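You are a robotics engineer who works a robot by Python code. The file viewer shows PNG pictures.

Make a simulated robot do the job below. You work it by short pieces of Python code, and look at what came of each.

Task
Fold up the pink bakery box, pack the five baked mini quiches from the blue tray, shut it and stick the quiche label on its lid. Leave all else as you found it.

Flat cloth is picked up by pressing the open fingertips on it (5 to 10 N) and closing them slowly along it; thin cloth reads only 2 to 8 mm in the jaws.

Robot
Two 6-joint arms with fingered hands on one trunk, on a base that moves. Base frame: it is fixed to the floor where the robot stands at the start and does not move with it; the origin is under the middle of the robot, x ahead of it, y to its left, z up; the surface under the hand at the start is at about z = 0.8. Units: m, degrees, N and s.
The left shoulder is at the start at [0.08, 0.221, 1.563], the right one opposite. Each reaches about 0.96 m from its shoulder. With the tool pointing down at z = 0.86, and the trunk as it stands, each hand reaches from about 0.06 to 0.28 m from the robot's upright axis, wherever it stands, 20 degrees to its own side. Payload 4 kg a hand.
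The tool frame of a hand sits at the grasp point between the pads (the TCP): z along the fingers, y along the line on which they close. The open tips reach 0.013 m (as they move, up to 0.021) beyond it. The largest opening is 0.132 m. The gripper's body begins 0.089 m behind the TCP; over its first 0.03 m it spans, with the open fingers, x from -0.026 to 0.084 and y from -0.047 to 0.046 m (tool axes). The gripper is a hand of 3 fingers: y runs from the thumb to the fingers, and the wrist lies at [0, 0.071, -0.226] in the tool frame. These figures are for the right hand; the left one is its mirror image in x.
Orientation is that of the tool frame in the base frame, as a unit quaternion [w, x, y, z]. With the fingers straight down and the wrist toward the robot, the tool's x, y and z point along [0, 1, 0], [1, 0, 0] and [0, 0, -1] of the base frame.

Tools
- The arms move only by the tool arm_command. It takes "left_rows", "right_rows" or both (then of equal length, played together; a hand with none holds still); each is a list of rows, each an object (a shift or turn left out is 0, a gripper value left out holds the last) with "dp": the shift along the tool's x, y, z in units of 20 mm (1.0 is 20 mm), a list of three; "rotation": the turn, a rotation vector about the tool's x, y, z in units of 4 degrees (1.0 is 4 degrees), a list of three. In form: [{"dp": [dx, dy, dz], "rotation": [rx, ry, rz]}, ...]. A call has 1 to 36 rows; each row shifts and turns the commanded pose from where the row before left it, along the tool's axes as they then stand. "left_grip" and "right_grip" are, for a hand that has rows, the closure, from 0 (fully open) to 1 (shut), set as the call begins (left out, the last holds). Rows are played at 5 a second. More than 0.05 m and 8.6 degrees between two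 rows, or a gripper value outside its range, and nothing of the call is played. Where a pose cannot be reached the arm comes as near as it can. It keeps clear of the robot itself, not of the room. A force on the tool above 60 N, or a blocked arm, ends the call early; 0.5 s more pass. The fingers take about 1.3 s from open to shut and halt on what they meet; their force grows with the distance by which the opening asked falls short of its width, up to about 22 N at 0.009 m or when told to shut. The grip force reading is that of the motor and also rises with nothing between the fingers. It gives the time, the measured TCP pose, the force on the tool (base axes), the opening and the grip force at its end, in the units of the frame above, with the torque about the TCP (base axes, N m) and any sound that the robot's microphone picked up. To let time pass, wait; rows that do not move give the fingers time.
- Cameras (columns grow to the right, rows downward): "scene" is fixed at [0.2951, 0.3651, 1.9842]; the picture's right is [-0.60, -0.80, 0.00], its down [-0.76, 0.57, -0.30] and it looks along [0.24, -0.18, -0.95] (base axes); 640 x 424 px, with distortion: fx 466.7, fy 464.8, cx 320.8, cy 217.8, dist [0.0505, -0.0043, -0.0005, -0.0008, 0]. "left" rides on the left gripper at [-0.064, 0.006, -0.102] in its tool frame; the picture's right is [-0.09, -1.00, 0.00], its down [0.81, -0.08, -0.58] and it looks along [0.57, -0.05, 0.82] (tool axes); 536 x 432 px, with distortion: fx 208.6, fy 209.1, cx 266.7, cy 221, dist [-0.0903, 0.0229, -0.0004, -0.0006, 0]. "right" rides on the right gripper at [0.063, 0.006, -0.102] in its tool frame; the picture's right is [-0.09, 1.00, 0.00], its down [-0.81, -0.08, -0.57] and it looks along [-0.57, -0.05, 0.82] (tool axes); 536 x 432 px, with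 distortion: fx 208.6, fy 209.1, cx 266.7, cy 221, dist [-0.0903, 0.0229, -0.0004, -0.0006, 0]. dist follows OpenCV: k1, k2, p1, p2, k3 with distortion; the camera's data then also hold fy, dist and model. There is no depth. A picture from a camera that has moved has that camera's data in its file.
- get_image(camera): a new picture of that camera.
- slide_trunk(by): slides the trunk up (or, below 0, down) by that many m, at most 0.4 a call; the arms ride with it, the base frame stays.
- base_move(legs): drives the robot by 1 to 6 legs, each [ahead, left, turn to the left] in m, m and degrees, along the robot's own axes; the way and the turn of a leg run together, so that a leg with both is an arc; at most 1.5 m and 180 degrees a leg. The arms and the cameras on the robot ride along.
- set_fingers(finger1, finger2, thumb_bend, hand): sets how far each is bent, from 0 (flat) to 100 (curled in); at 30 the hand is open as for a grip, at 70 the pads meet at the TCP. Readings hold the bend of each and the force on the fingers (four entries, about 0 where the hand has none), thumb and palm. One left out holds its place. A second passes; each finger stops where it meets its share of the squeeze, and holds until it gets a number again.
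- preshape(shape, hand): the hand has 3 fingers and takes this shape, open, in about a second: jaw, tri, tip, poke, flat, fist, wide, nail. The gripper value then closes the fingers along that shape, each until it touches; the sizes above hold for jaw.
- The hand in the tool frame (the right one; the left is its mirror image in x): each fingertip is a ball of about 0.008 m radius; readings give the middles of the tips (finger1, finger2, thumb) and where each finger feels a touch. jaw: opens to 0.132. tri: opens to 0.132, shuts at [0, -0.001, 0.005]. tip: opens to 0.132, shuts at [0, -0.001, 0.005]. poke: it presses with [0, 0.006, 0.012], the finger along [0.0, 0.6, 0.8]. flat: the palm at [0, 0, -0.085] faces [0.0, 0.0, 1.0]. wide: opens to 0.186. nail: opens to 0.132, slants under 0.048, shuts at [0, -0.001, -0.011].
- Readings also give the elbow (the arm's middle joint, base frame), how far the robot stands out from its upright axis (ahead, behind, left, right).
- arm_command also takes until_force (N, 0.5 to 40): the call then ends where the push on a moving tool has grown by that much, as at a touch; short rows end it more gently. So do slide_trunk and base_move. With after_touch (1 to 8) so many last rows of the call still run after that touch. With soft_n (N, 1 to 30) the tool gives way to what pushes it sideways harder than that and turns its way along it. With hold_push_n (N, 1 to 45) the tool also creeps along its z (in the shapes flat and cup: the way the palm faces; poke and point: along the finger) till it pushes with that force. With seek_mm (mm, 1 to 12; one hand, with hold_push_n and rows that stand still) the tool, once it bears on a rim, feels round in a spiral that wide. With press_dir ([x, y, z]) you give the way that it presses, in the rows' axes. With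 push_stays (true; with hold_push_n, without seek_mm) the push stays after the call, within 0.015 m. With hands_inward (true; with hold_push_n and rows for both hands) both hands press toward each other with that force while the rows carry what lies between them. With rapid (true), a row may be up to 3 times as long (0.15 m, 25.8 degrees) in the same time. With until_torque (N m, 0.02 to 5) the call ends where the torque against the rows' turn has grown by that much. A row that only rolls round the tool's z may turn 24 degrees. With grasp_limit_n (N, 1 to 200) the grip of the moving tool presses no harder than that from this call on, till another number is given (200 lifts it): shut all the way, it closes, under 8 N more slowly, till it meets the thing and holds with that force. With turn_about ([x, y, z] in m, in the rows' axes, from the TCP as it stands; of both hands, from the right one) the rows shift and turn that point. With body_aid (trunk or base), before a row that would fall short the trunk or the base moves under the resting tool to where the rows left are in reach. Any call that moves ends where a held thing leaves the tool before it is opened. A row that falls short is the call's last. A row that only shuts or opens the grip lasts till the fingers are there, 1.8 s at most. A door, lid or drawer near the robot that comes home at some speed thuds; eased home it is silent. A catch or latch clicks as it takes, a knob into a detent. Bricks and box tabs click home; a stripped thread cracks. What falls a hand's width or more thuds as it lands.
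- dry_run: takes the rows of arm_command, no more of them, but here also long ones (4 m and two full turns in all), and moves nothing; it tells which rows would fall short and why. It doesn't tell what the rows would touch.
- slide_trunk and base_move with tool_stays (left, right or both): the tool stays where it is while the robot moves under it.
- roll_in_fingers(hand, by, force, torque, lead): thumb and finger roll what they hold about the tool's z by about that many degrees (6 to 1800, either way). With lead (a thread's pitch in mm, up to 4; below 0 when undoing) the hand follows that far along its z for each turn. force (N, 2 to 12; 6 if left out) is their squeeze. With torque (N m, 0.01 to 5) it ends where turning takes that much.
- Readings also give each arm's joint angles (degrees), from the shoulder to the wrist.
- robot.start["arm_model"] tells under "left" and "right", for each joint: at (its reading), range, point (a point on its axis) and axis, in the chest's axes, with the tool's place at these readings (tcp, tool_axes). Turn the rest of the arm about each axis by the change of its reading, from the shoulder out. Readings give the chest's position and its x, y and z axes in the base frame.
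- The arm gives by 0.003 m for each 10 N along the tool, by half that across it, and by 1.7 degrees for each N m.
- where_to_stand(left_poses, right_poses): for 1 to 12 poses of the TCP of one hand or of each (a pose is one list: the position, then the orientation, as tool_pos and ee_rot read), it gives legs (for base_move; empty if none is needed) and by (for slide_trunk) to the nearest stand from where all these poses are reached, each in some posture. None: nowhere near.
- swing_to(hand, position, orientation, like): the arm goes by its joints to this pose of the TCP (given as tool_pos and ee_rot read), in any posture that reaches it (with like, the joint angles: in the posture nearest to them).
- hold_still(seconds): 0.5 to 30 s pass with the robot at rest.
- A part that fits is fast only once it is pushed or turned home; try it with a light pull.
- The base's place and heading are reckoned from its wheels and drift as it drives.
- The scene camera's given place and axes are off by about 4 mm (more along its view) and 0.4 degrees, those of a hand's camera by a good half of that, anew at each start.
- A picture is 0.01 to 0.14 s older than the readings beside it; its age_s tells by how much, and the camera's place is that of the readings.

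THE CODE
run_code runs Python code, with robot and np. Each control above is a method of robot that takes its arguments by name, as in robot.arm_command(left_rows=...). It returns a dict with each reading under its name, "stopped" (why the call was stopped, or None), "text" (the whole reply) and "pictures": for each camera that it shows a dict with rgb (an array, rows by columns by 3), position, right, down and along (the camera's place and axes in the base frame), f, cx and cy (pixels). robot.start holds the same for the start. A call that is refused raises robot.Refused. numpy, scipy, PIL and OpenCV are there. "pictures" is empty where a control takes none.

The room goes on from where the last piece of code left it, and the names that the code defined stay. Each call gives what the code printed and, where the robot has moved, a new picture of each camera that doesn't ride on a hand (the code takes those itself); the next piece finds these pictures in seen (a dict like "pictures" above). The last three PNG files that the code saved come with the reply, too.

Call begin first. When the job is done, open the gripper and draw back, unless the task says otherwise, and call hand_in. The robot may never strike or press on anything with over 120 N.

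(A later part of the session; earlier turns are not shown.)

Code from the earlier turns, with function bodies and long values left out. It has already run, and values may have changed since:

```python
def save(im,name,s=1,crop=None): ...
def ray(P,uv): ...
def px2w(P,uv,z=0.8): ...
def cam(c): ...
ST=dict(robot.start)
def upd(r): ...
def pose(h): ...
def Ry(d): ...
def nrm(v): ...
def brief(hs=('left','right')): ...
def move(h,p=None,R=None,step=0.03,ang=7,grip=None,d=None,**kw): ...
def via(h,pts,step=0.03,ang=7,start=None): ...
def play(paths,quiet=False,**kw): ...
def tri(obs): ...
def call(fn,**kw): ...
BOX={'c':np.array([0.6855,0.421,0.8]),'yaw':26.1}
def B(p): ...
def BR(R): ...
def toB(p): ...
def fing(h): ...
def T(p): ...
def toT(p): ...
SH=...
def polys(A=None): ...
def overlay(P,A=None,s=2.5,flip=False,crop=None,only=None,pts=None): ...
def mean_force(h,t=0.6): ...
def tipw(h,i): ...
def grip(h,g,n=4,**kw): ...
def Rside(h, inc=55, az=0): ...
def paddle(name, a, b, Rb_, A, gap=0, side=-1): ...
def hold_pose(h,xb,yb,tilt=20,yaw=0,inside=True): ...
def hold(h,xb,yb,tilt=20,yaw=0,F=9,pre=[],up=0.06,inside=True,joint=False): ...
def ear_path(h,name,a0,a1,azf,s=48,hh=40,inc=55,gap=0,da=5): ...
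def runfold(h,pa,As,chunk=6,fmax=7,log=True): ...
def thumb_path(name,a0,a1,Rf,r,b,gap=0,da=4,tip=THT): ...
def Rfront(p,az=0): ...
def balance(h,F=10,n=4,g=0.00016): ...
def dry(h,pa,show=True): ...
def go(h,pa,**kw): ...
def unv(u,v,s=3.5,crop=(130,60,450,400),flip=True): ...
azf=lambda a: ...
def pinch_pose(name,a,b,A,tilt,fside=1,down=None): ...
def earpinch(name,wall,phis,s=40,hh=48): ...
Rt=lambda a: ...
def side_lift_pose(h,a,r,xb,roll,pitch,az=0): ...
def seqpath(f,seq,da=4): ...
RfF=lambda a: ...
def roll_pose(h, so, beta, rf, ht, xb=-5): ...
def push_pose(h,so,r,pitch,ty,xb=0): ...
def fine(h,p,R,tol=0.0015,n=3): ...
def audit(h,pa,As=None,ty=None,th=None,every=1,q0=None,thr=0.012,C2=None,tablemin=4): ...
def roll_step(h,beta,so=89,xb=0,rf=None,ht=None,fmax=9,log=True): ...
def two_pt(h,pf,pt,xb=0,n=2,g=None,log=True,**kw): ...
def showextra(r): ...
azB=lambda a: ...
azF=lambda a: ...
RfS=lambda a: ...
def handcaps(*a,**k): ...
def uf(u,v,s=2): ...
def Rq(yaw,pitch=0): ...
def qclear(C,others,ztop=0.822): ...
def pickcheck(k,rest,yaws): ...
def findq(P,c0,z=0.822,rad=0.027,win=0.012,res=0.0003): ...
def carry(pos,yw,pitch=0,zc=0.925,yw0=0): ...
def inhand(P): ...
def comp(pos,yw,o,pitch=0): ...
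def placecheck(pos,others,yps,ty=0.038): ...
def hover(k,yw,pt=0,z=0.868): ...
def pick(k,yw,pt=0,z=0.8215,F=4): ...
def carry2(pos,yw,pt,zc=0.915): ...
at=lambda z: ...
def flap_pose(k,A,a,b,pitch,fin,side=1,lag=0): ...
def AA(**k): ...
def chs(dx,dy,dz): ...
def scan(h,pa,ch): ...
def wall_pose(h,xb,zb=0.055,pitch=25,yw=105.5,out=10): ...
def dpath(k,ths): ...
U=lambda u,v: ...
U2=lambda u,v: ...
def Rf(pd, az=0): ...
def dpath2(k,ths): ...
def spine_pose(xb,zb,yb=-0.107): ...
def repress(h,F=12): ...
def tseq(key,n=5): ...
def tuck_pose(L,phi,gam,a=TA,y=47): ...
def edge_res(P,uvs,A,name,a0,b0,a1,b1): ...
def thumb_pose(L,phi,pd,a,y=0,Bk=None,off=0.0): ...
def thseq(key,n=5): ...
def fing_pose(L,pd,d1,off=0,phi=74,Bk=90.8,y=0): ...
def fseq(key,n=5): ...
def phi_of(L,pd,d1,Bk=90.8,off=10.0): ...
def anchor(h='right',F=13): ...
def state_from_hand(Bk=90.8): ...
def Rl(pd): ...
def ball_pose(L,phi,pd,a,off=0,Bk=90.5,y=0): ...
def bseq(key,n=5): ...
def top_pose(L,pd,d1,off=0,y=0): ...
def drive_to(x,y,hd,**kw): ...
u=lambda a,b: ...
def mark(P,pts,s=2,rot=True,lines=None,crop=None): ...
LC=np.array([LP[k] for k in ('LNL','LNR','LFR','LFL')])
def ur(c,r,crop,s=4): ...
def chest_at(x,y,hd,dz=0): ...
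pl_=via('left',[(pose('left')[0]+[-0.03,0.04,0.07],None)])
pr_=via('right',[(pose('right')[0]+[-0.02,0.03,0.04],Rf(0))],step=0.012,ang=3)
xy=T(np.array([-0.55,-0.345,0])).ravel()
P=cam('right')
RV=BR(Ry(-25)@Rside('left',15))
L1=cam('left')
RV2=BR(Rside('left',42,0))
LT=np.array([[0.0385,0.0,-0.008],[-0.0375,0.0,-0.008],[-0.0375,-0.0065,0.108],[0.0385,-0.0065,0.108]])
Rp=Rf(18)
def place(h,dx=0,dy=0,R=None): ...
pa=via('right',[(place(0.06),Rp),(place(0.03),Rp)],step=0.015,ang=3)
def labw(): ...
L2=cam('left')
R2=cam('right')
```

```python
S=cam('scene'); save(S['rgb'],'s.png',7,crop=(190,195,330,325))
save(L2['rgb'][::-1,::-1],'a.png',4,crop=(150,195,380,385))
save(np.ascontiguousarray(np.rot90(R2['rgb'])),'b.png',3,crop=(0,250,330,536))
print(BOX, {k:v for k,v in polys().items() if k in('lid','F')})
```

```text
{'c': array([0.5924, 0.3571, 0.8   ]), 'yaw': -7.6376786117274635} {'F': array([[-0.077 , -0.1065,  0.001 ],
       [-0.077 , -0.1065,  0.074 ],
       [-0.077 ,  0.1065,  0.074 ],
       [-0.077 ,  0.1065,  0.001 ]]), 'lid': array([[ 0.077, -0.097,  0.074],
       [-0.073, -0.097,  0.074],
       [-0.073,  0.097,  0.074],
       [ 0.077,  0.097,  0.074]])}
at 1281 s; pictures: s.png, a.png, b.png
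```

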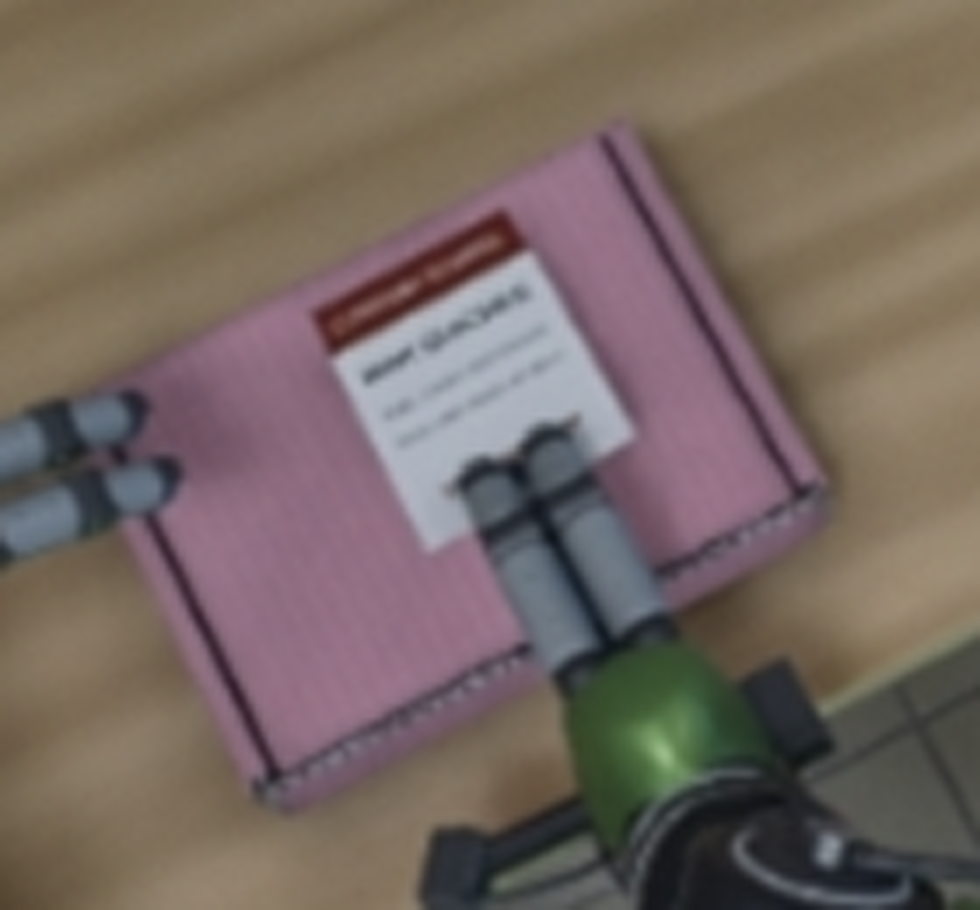

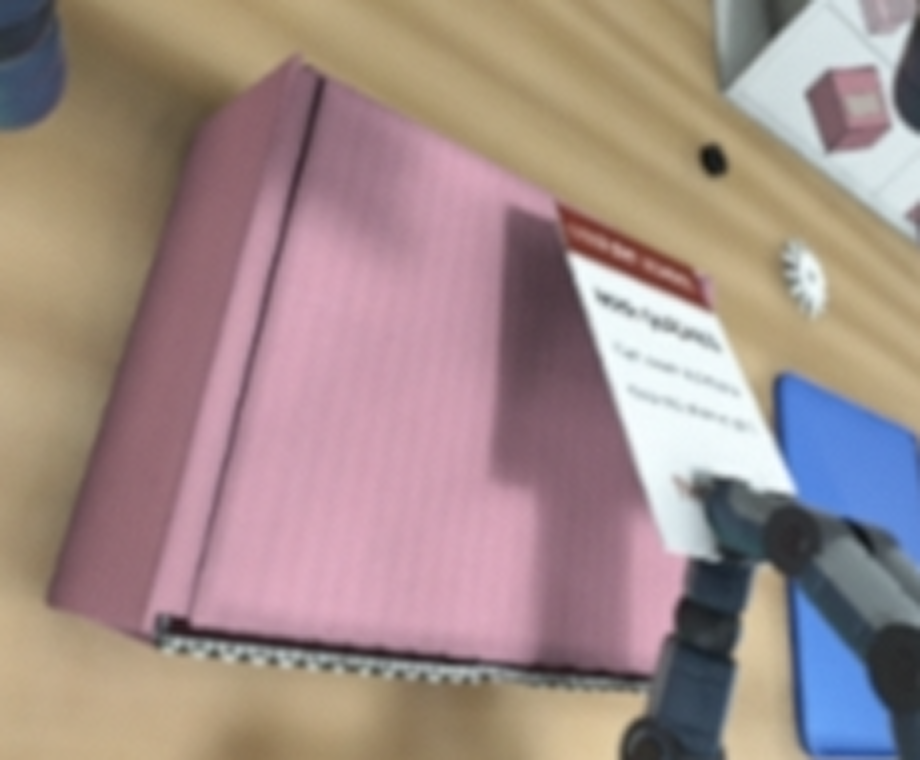

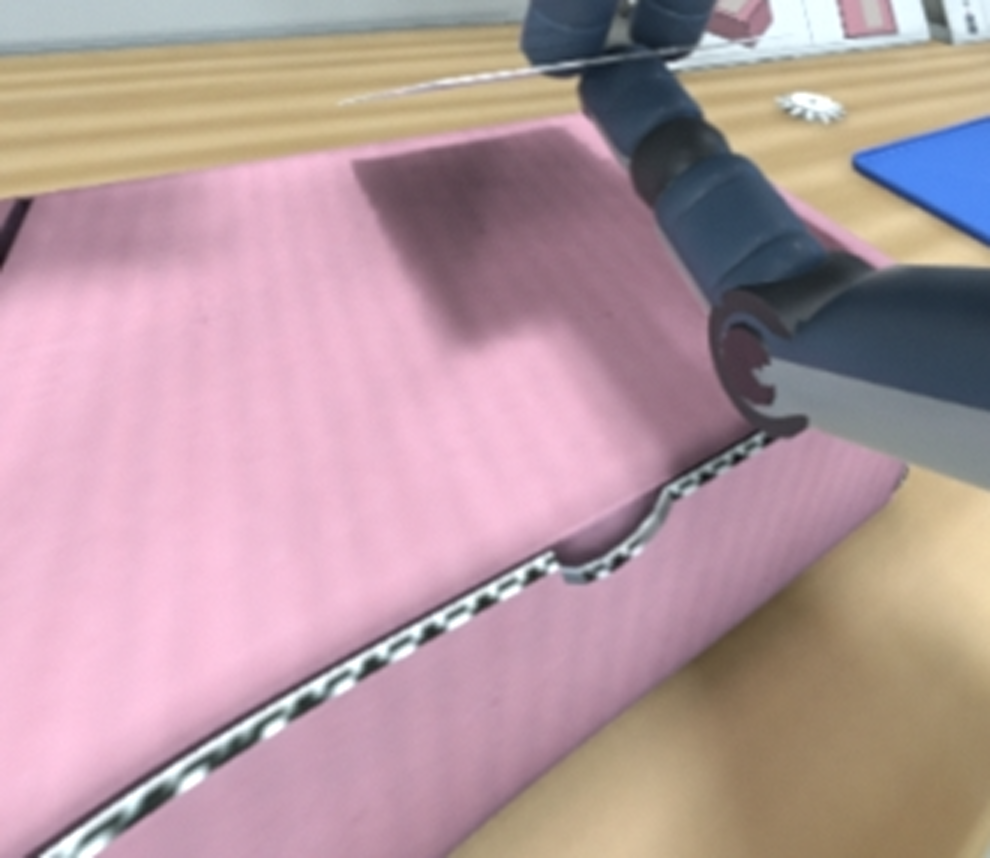

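```python
def us(c,r,crop=(190,195),s=7): return np.array([(c+.5)/s-.5+crop[0],(r+.5)/s-.5+crop[1]])
def ul(c,r,crop=(150,195),s=4): return np.array([535-((c+.5)/s-.5+crop[0]),431-((r+.5)/s-.5+crop[1])])
def urr(c,r,crop=(0,250),s=3):
    cc=(c+.5)/s-.5+crop[0]; rr=(r+.5)/s-.5+crop[1]; return np.array([535-rr,cc])
np.set_printoptions(precision=4,suppress=True)
print('scene lid', toB(px2w(S,[us(603,135),us(800,490),us(275,780),us(150,512)],0.874))*1000)
print('left lid', toB(px2w(L2,[ul(324,77),ul(194,622),ul(650,672),ul(556,203)],0.874))*1000)
print('right notch/lid', toB(px2w(R2,[urr(555,556),urr(672,490),urr(60,855),urr(770,438),urr(29,198),urr(575,113)],0.873))*1000)
print('right bottom', toB(px2w(R2,[urr(450,856),urr(880,508)],0.80))*1000)
lw=labw(); print('kin',toB(lw)*1000)
obs={'FL':[(S,us(312,312)),(L2,ul(556,203)),(R2,urr(338,104))],'FR':[(S,us(503,208)),(L2,ul(699,273))],'NL':[(S,us(427,553)),(L2,ul(666,551))]}
for k,v in obs.items():
    X,e=tri(v); print(k,toB(X)*1000,np.round(np.array(e)*1000,1))
print('scene lab', toB(px2w(S,[us(312,312),us(503,208)],0.899))*1000, toB(px2w(S,[us(427,553),us(636,438)],0.9435))*1000)
```

```text
scene lid [[  76.0204 -109.3924   74.    ]
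 [ -72.0253 -109.1598   74.    ]
 [ -73.4777   91.5002   74.    ]
 [  29.9849   89.3459   74.    ]]
left lid [[ 78.0164  93.0676  74.    ]
 [-71.09    94.974   74.    ]
 [-73.3344 -67.8783  74.    ]
 [ 75.7509 -14.0798  74.    ]]
right notch/lid [[-79.6212   8.9507  73.    ]
 [-79.8455 -14.0635  73.    ]
 [-78.996   66.1951  73.    ]
 [-80.9939 -37.4012  73.    ]
 [ 77.7107  97.2768  73.    ]
 [ 76.7228 -76.5971  73.    ]]
right bottom [[ -78.5231   26.73      0.    ]
 [ -79.256  -103.374     0.    ]]
kin [[-48.1319  16.8612 145.9419]
 [-48.3936 -59.1383 145.9542]
 [ 60.0517 -59.5186 104.2683]
 [ 60.3135  16.4809 104.256 ]]
FL [59.1886 12.1617 98.1313] [3.2 1.3 4.3]
FR [ 58.6916 -65.2193 102.0233] [1. 1.]
NL [-45.3523  10.2982 140.1227] [0.3 0.3]
scene lab [[ 59.137    8.905   99.    ]
 [ 60.7437 -65.0769  99.    ]] [[-45.8236  10.1431 143.5   ]
 [-44.8998 -65.9525 143.5   ]]
at 1281 s; pictures: none, as the robot has not moved
```

```python
LT=np.array([[0.0385,-0.001,-0.008],[-0.0375,-0.001,-0.008],[-0.0375,-0.0112,0.1075],[0.0385,-0.0112,0.1075]])
Rp=Rf(16)
tgt=place(0.003,dx=-0.001,dy=-0.002); print(toB(tgt))
pa=via('right',[(tgt,Rp)],step=0.004,ang=1)
print(audit('right',pa,thr=0.025)); go('right',pa,until_force=2.5)
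fine('right',tgt,Rp,tol=0.001)
R3=cam('right'); save(np.ascontiguousarray(np.rot90(R3['rgb'])),'b.png',4,crop=(60,220,300,420))
L3=cam('left'); save(L3['rgb'][::-1,::-1],'a.png',4,crop=(150,195,380,385))
```

```text
[-0.0422 -0.0235  0.1174]
check right err 0.0001 margin 53.6 [-45.  -5.   0.  84. -28. -56.  54.]
   3 {'F': ('tha', 23), 'lid': ('tha', 25), 'tk': ('tha', 25)}
   4 {'F': ('tha', 19), 'lid': ('tha', 21), 'tk': ('tha', 21)}
   5 {'F': ('tha', 16), 'lid': ('tha', 18), 'tk': ('tha', 18)}
   6 {'F': ('tha', 13), 'lid': ('thb', 15), 'tk': ('thb', 15)}
True
t=1283.2 stop=None
 R p=[0.5483, 0.3393, 0.9174] F=[0.4, 0.2, -0.2] w=0.0001 gf=21.6 q=[-45, -6, 0, 85, -28, -57, 54]
 fine err [ 0.9 -0.1  0. ]
at 1283 s; pictures: scene, b.png, a.png
```

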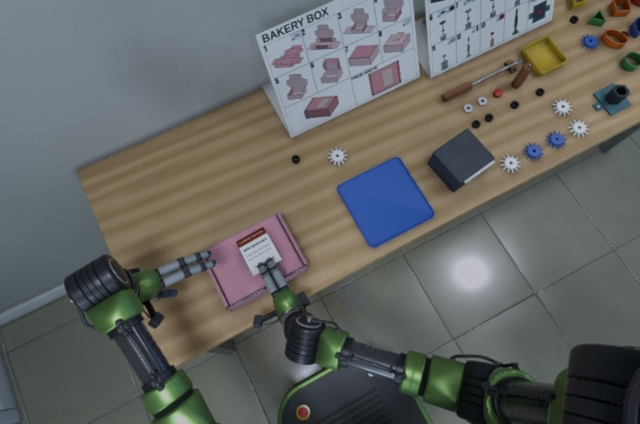

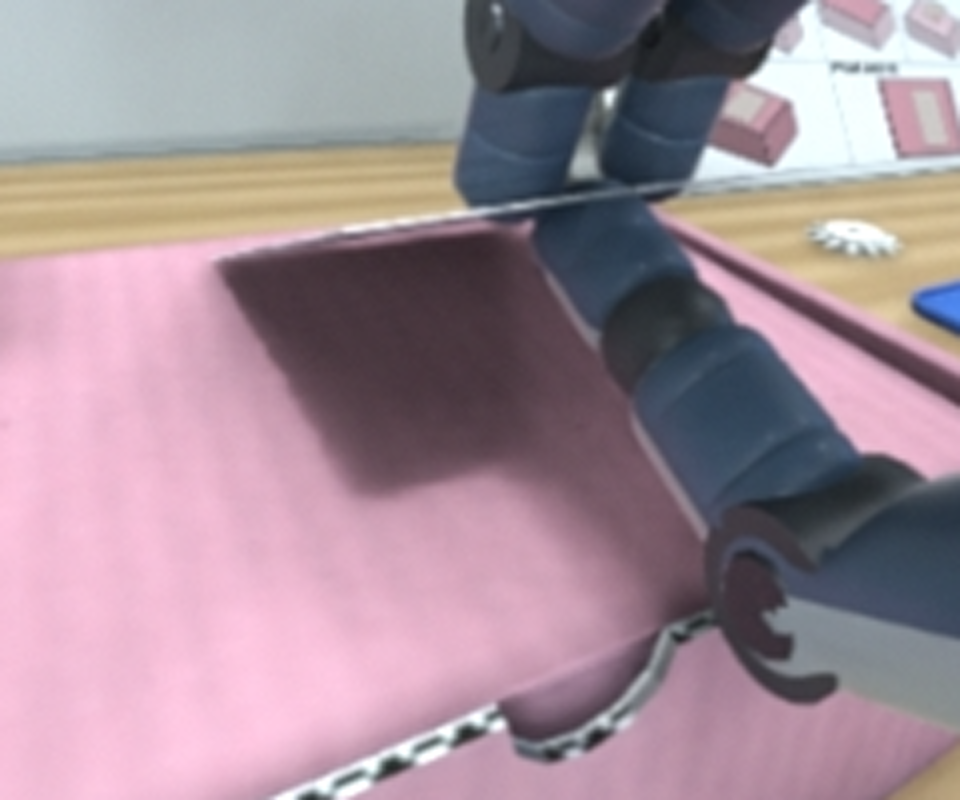

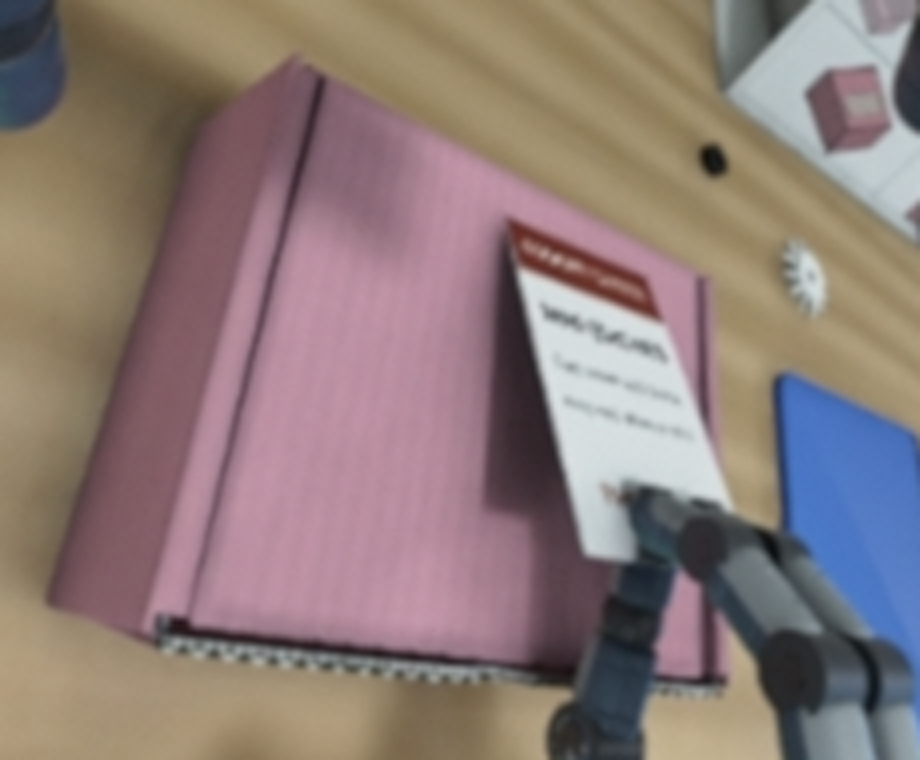

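```python
print('lid', toB(px2w(L3,[ul(324,77),ul(697,277),ul(194,622),ul(700,678)],0.874))*1000)
print('lab', toB(px2w(L3,[ul(507,217),ul(647,277)],0.8765))*1000)
print('R lab', toB(px2w(R3,[urr(214,263,(60,220),4)],0.876))*1000)
move('right',d=[0,0,-0.005],step=0.001,until_force=2)
RL=BR(Rside('left',42,0))
grip('left',1.0,7)
th=np.array(ST['left_fingertips'][2]); print(th)
def lth(b,R=None):
    R=RL if R is None else R
    return B(b).ravel()-R@th
pa=via('left',[(lth([0.045,0.03,0.15]),RL),(lth([0.045,-0.022,0.110]),RL)],step=0.015)
print(audit('left',pa)); go('left',pa,until_force=4)
R4=cam('right'); save(np.ascontiguousarray(np.rot90(R4['rgb'])),'b.png',4,crop=(60,180,300,380))
L4=cam('left'); save(L4['rgb'][::-1,::-1],'a.png',2)
```

```text
lid [[  78.0198   93.0652   74.    ]
 [  74.6583 -104.5153   74.    ]
 [ -71.0901   94.9709   74.    ]
 [ -74.3195  -95.5281   74.    ]]
lab [[ 59.1942  12.7334  76.5   ]
 [ 61.9482 -65.7965  76.5   ]]
R lab [[53.9546 15.0275 76.    ]]
t=1284.6 stop=None
 R p=[0.5469, 0.3379, 0.9123] F=[-0.5, 0.0, -0.4] w=0.0001 gf=22.5 q=[-45, -6, 0, 84, -28, -56, 55]
t=1291.4 stop=None
 L p=[0.6081, 0.4863, 0.9979] F=[-0.1, 0.1, -0.2] w=0.0000 gf=22.1 q=[6, 14, 0, 90, 2, -104, -94]
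left jaw [72.0, 72.0, 71.0] [[-0.0119, 0.0028, 0.004], [0.0118, 0.0026, 0.0039], [0.0002, 0.0002, 0.0009]] forces [0.0, 0.0, 0.0, 0.1, 0.0, 0.0] w 0.0
[0.0002 0.0002 0.0009]
check left err 0.0000 margin 13.2 [-11.  25.   0.  58.   2. -83. -78.]
True
t=1299.6 stop=None
 L p=[0.6331, 0.3271, 0.9101] F=[0.8, 0.6, 0.2] w=0.0000 gf=22.3 q=[-12, 24, 0, 60, 2, -84, -77]
at 1300 s; pictures: scene, b.png, a.png
```

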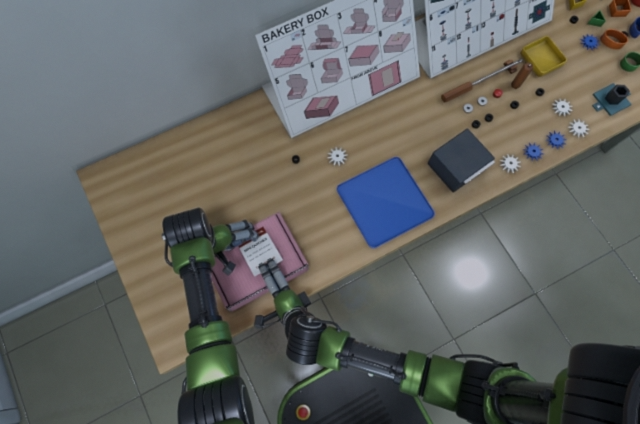

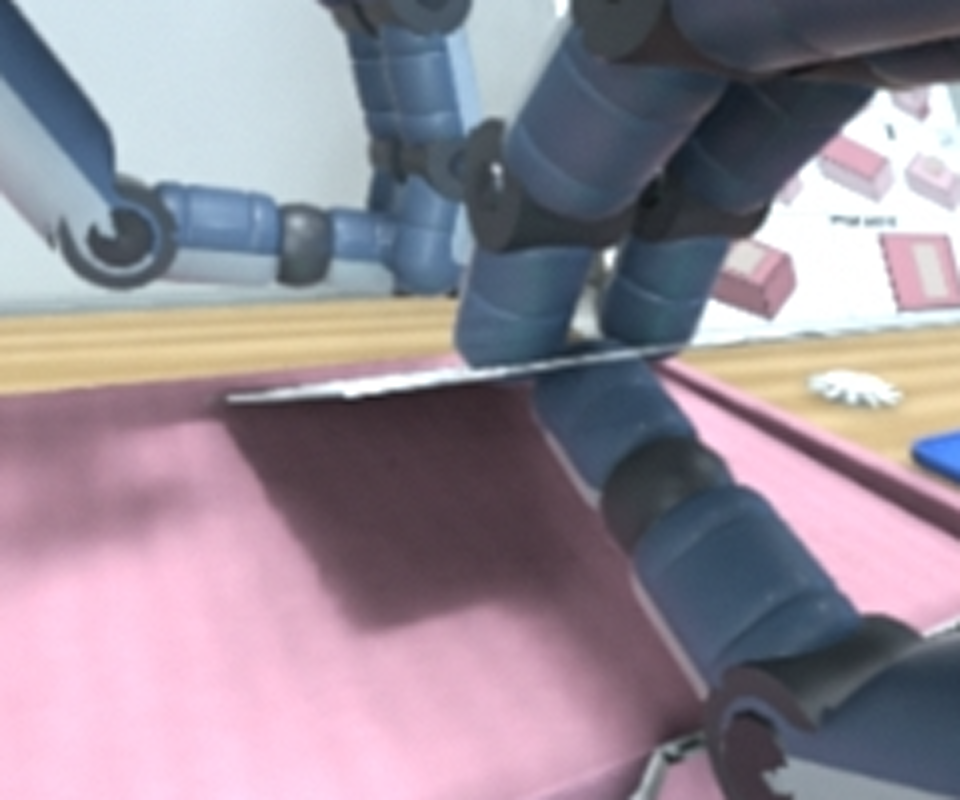

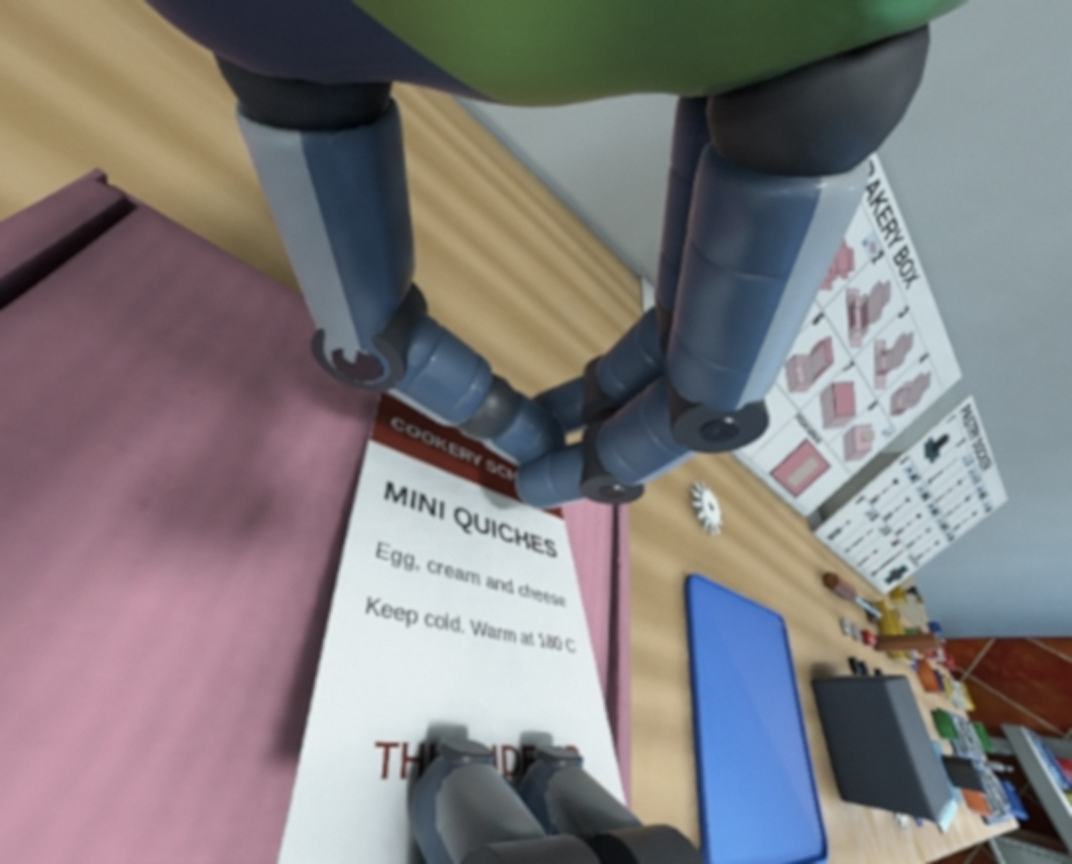

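```python
RL=BR(Rside('left',28,0))
pa=via('left',[(lth([0.049,-0.023,0.100]),RL)],step=0.005,ang=3)
print(audit('left',pa)); go('left',pa,until_force=3)
r=move('left',d=[0,0,-0.016],step=0.001,until_force=2)
print(toB(tipw('left',0))*1000,toB(tipw('left',1))*1000,toB(tipw('left',2))*1000); print(mean_force('left'),ST['right_wrist_force']); fing('left')
R5=cam('right'); save(np.ascontiguousarray(np.rot90(R5['rgb'])),'b.png',4,crop=(60,180,300,380))
L5=cam('left'); save(L5['rgb'][::-1,::-1],'a.png',2)
```

```text
check left err 0.0000 margin 28.6 [-17.  28.   0.  54. -11. -86. -71.]
True
t=1301.3 stop=None
 L p=[0.6386, 0.3298, 0.902] F=[0.4, -0.6, -0.6] w=0.0000 gf=21.9 q=[-17, 28, 0, 56, -12, -87, -71]
  !! stopped in row 9 (left hand): the force on the tool changed by as much as was asked; the commanded pose now lies on the row's line, as far along as the tool got
t=1303.6 stop=stopped in row 9 (left hand): the force on the tool changed by as much as was asked; the commanded pose now lies on the row's line, as far along as the tool got
 L p=[0.6396, 0.3305, 0.8957] F=[0.5, 0.9, 0.7] w=0.0000 gf=22.2 q=[-17, 28, 0, 55, -12, -86, -71]
[ 38.4636 -24.436   93.4411] [ 62.1629 -24.1596  93.527 ] [ 50.5493 -20.6565  95.0006]
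[ 0.2 -0.6  1.7] [-0.2, 0.5, 0.4]
left jaw [72.0, 72.0, 71.0] [[-0.0119, 0.0028, 0.004], [0.0118, 0.0026, 0.0039], [0.0002, 0.0002, 0.0009]] forces [0.0, 0.0, 0.0, 0.0, 0.0, 0.0] w 0.0
at 1304 s; pictures: scene, b.png, a.png
```

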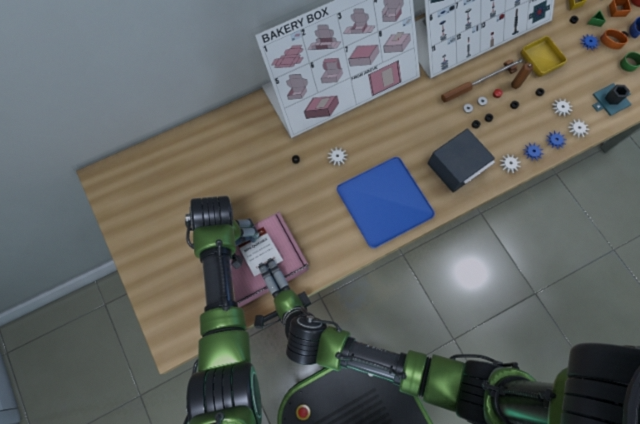

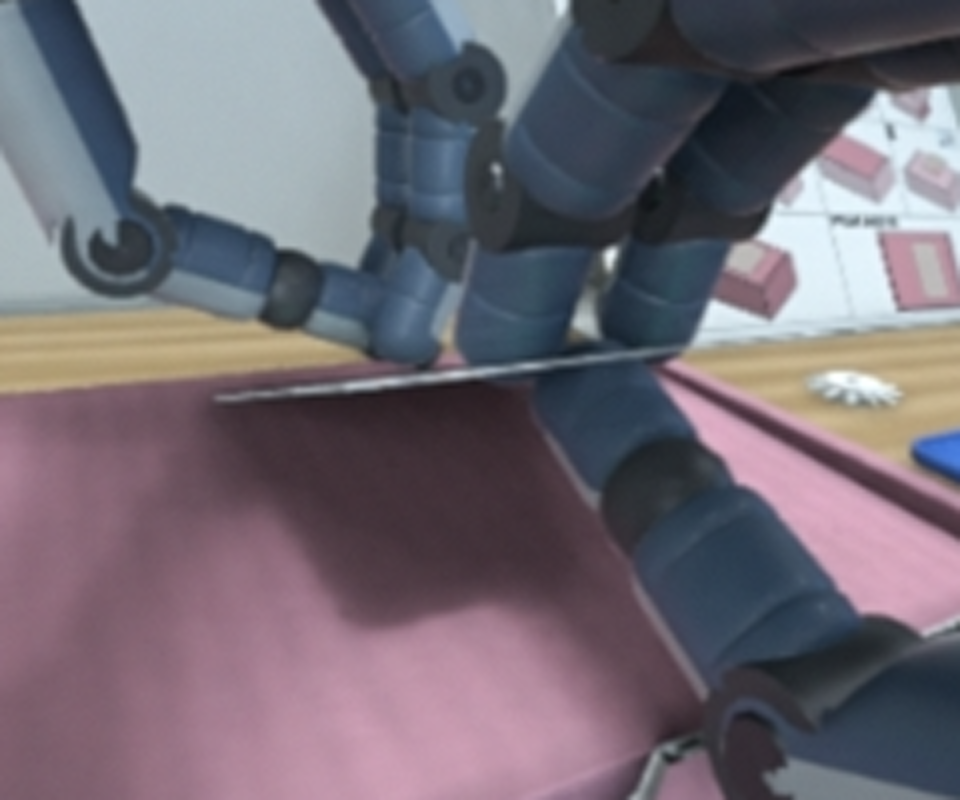

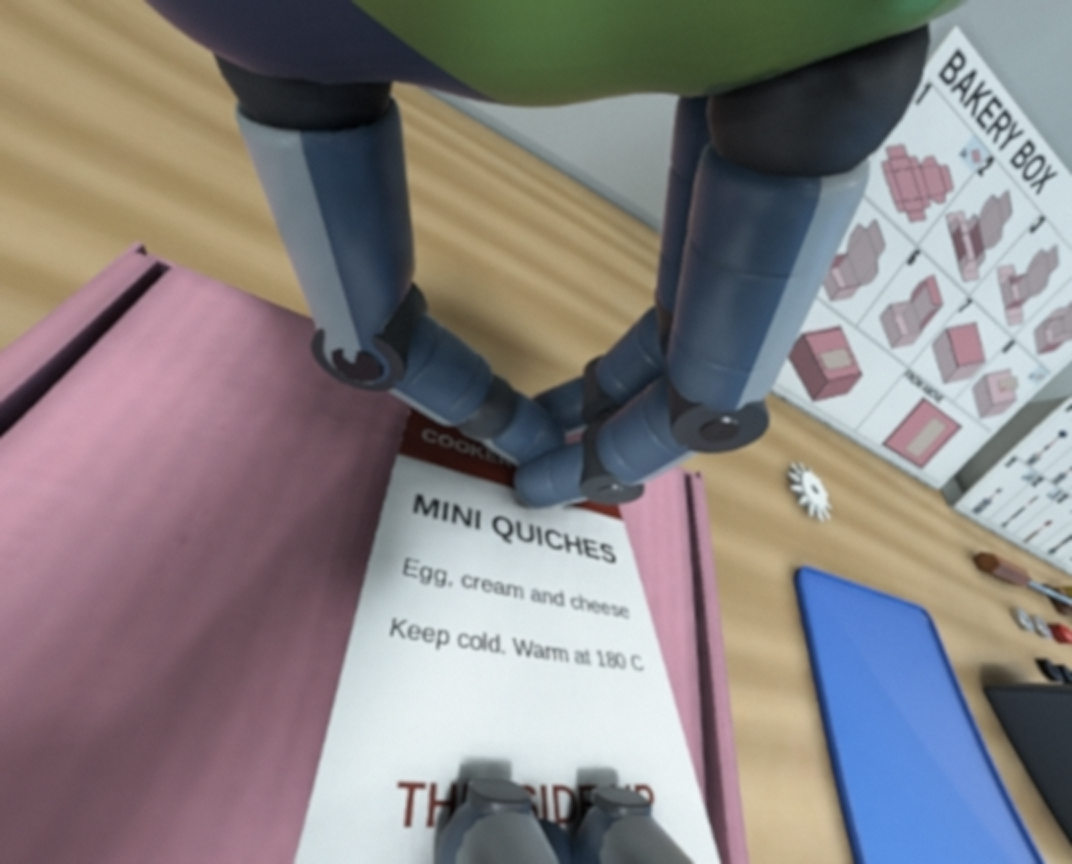

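```python
for i in range(6):
    move('left',d=[0,0,-0.0016],quiet=True)
    f=mean_force('left',0.5); ff=ST['left_finger forces']
    print(np.round(toB(tipw('left',0))*1000,1),f,ff,ST['right_wrist_force'])
    if max(ff)>1.2 or f[2]>3.5: break
R5=cam('right'); save(np.ascontiguousarray(np.rot90(R5['rgb'])),'b.png',4,crop=(60,180,300,380))
L5=cam('left'); save(L5['rgb'][::-1,::-1],'a.png',2)
```

```text
[ 38.6 -24.3  93.1] [-0.1  0.2  3.8] [0.0, 0.0, 0.0, 0.0, 0.0, 0.0] [-0.3, 0.7, 0.2]
at 1305 s; pictures: scene, b.png, a.png
```

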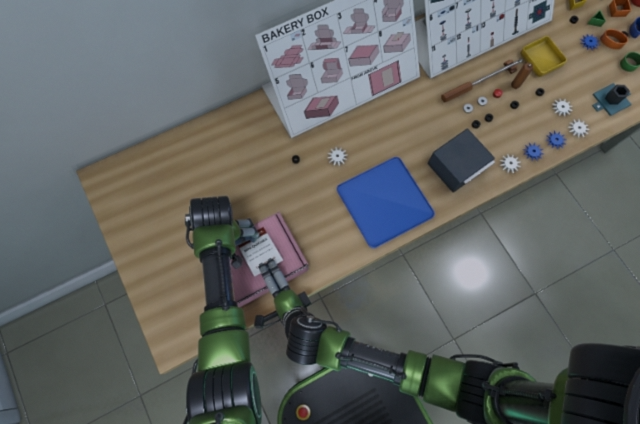

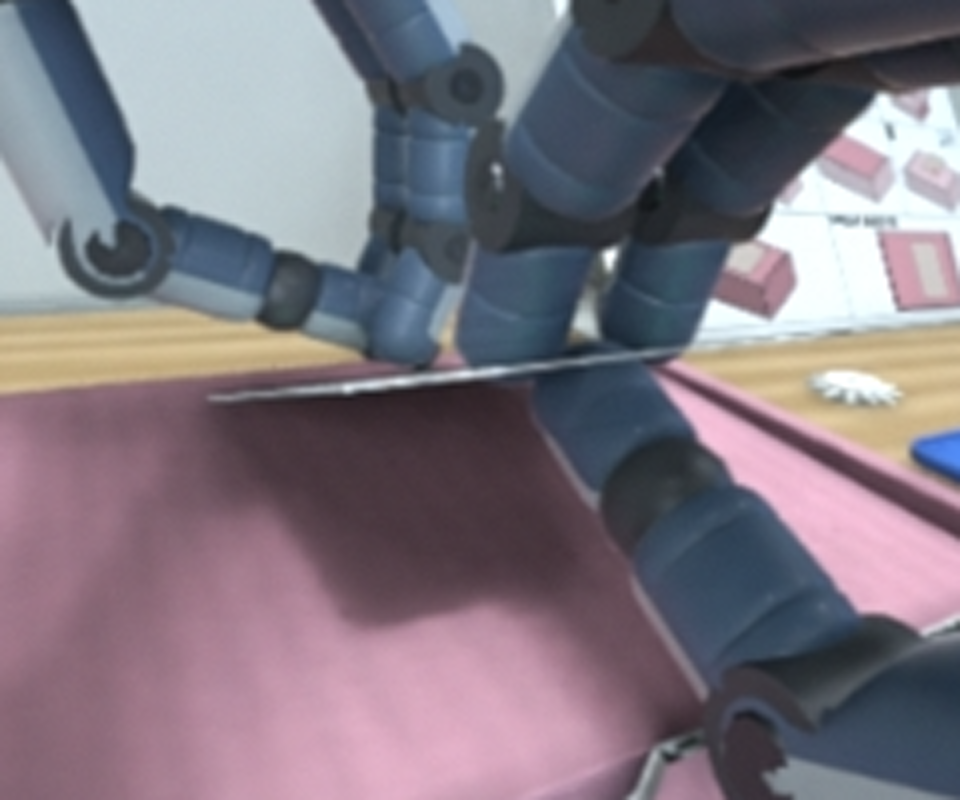

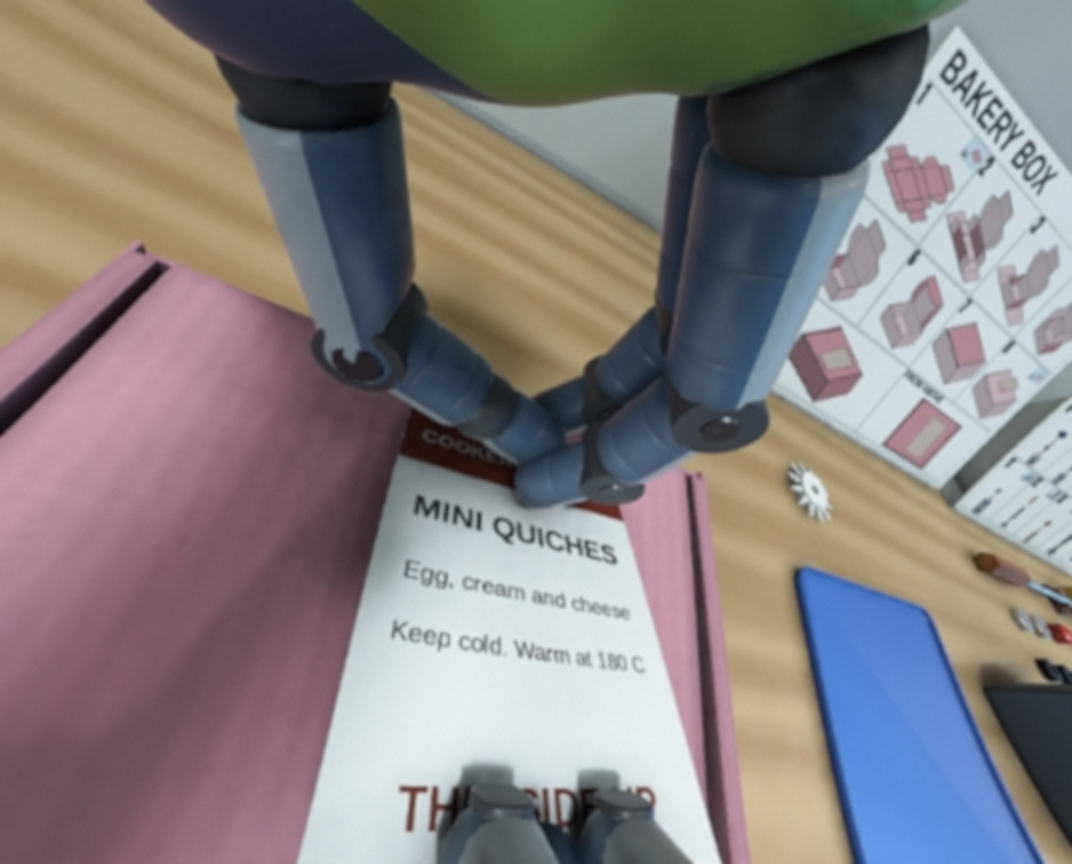

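```python
def hit(P,uv,p0,n):
    d=ray(P,uv); o=np.array(P['position']); t=((p0-o)@n)/(d@n); return o+d*t[:,None]
pR,RR=pose('right'); pin=pR+RR@np.array([0,-0.001,0.005]); far=B([0.059,-0.022,0.0765]).ravel()
n=nrm(np.cross(far-pin,RR[:,0]))
print('lid',toB(px2w(L5,[uf(168,266),uf(688,476),uf(0,425),uf(725,780)],0.876))*1000)
print('lab',toB(hit(L5,[uf(411,409),uf(398,455),uf(300,862),uf(623,519),uf(719,862)],far,n))*1000)
print('lid4',toB(px2w(L4,[uf(138,203),uf(0,305),uf(614,510),uf(619,700)],0.876))*1000)
print('lab4',toB(hit(L4,[uf(381,394),uf(370,440),uf(279,862),uf(563,516),uf(626,800)],far,n))*1000)
S=cam('scene'); save(S['rgb'],'s.png',7,crop=(190,195,330,325))
```

```text
lid [[  76.0742   92.4417   76.    ]
 [  72.9624 -103.0263   76.    ]
 [  19.7832   93.1702   76.    ]
 [ -30.5522 -104.9453   76.    ]]
lab [[ 57.7796  13.551   76.6849]
 [ 38.1961  13.5003  83.2135]
 [-36.3754  12.1745 108.0807]
 [ 40.588  -62.0134  82.8876]
 [-38.5503 -63.426  109.2776]]
lid4 [[  77.0303   91.7517   76.    ]
 [  34.8395   91.818    76.    ]
 [  60.0011 -103.0723   76.    ]
 [ -15.805  -105.7433   76.    ]]
lab4 [[ 58.3961  12.7028  76.4847]
 [ 38.3079  12.4869  83.1825]
 [-42.2603  11.6489 110.0457]
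 [ 42.6343 -64.9157  82.2235]
 [-38.2988 -66.7672 109.2147]]
at 1305 s; pictures: s.png
```

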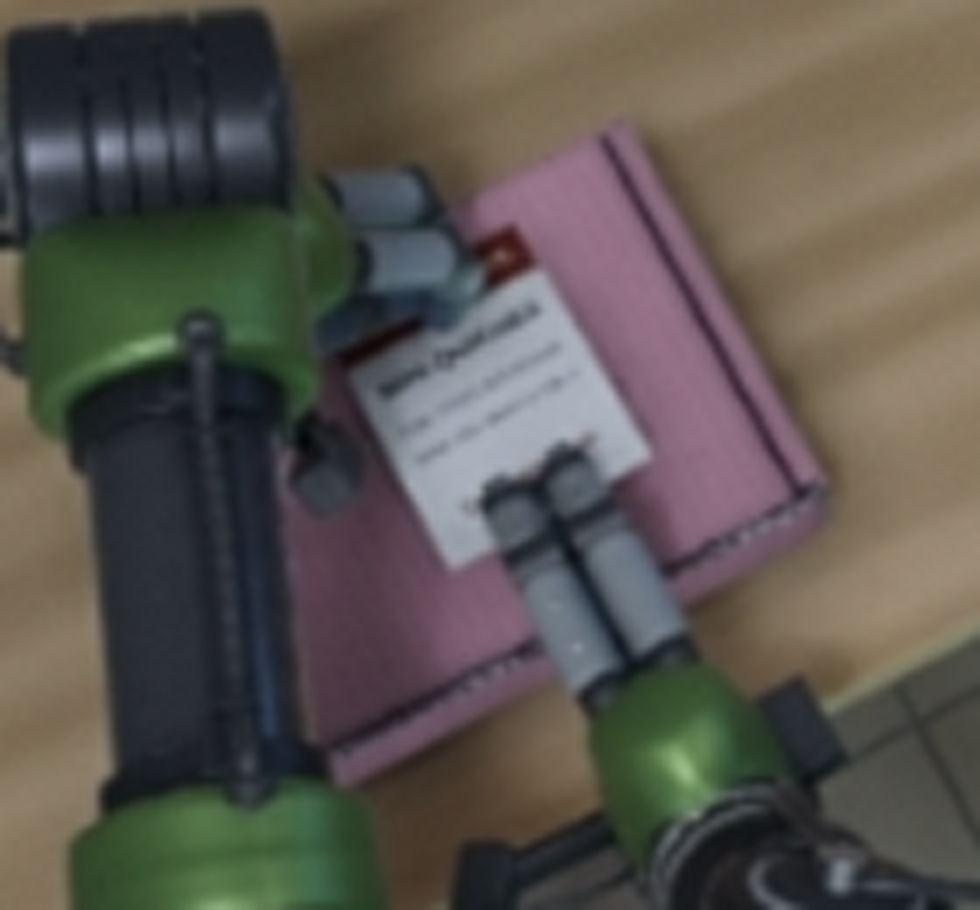

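```python
R=pose('left')[1]; d=R.T@np.array([0,0,-1.0])
r=upd(robot.arm_command(left_rows=[{'dp':[0,0,0]}]*5,hold_push_n=4,push_stays=True,press_dir=[float(x) for x in d])); showextra(r); brief(['left'])
p0,R0=pose('right')
r=play({'right':[(p0+[0,0,0.001],R0),(p0+[0,0,0.002],R0),(p0+[0,0,0.003],R0),(p0+[0,0,0.003],R0),(p0+[0,0,0.003],R0)]},right_grip=0.92); fing('right'); brief(['left'])
R6=cam('right'); save(np.ascontiguousarray(np.rot90(R6['rgb'])),'b.png',4,crop=(60,180,300,380))
L6=cam('left'); save(L6['rgb'][::-1,::-1],'a.png',2)
```

```text
!! left_still pressing with: 4
t=1306.5 stop=None
 L p=[0.6397, 0.3295, 0.8952] F=[0.0, 0.0, 3.9] w=0.0000 gf=22.0 q=[-17, 28, 0, 54, -12, -86, -71]
  !! left_still pressing with: 4
t=1308.7 stop=None
 R p=[0.5476, 0.3392, 0.9137] F=[-0.5, -0.5, -1.0] w=0.0101 gf=0.1 q=[-45, -6, 0, 85, -28, -56, 54]
right jaw [69.0, 69.0, 67.0] [[0.0121, 0.0097, 0.0048], [-0.0121, 0.0104, 0.0039], [-0.0003, -0.0132, 0.0029]] forces [0.1, 0.0, 0.1, 0.0, 1.0, 0.1] w 0.0101
t=1308.7 stop=None
 L p=[0.64, 0.33, 0.8944] F=[0.5, 0.0, 4.4] w=0.0000 gf=22.3 q=[-17, 28, 0, 54, -12, -86, -71]
at 1310 s; pictures: scene, b.png, a.png
```

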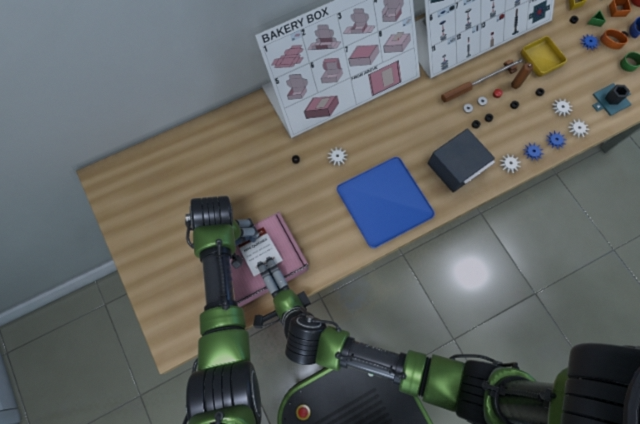

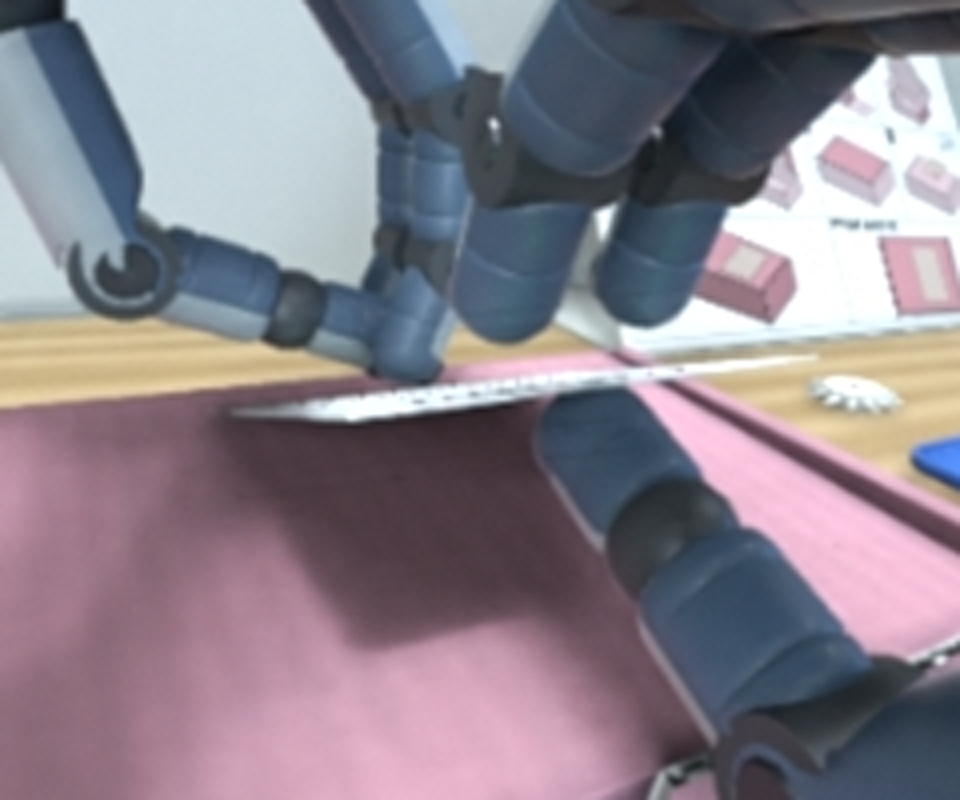

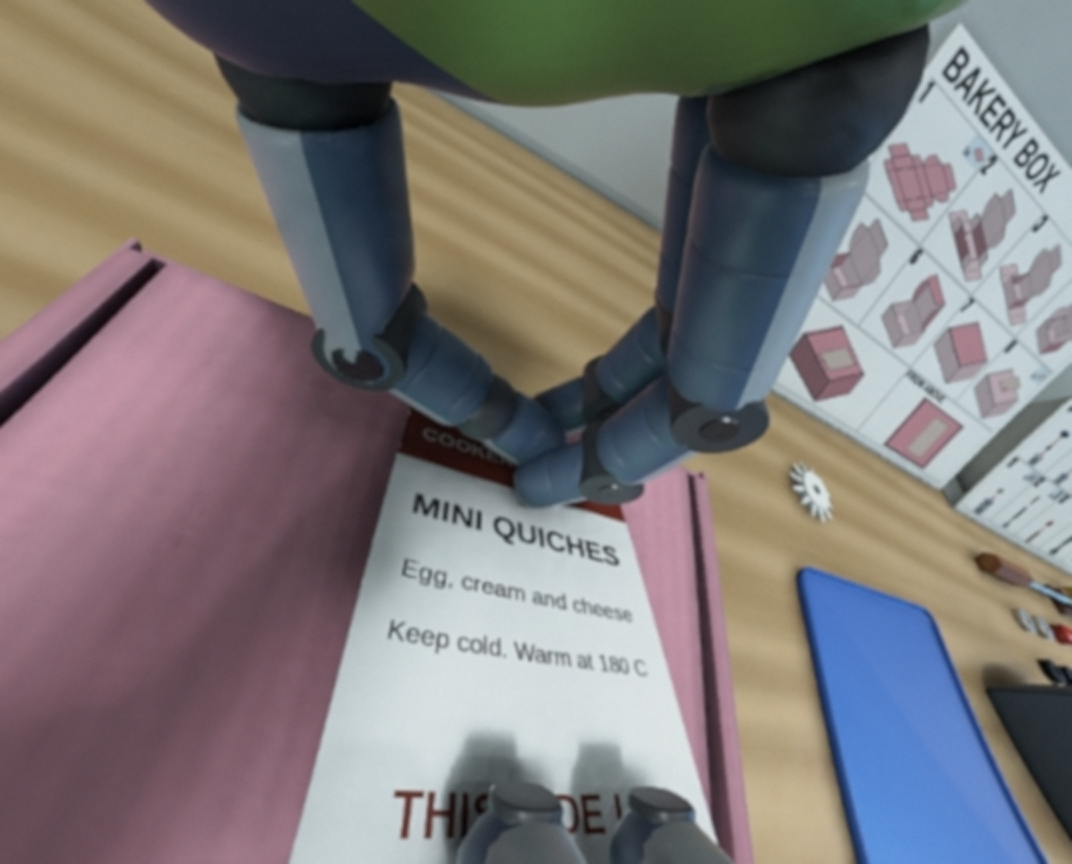

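```python
p0,R0=pose('right'); ex=BR(np.eye(3))[:,0]
pa=via('right',[(p0-0.012*ex+[0,0,-0.001],R0),(p0-0.034*ex+[0,0,-0.005],R0)],step=0.0015)
print(audit('right',pa,every=4)); go('right',pa)
upd(robot.hold_still(seconds=2.0)); brief()
R7=cam('right'); save(np.ascontiguousarray(np.rot90(R7['rgb'])),'b.png',4,crop=(60,180,300,380))
L7=cam('left'); save(L7['rgb'][::-1,::-1],'a.png',2)
```

```text
check right err 0.0000 margin 57.6 [-49.  -8.   0.  86. -30. -57.  59.]
   0 {'F': ('thb', 8), 'lid': ('thb', 9), 'tk': ('thb', 9)}
   4 {'F': ('thb', 9), 'lid': ('thb', 10), 'tk': ('thb', 10)}
   8 {'F': ('thb', 10), 'lid': ('thb', 10), 'tk': ('thb', 10)}
   12 {'F': ('thb', 10), 'lid': ('thb', 12), 'tk': ('thb', 12)}
   16 {'F': ('thtip', 11), 'lid': ('thtip', 12), 'tk': ('thtip', 12)}
   20 {'F': ('thtip', 11)}
True
  !! left_still pressing with: 4
t=1315.2 stop=None
 R p=[0.5139, 0.3448, 0.9088] F=[-0.3, 0.6, 0.5] w=0.0110 gf=0.1 q=[-50, -9, 0, 87, -30, -57, 60]
t=1317.2 stop=None
 L p=[0.6391, 0.3306, 0.8873] F=[-1.4, -0.3, 4.4] w=0.0000 gf=21.7 q=[-17, 28, 0, 52, -12, -84, -70]
 R p=[0.5138, 0.3446, 0.909] F=[0.3, -0.9, 0.4] w=0.0110 gf=0.1 q=[-49, -9, 0, 87, -30, -57, 60]
at 1317 s; pictures: scene, b.png, a.png
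```

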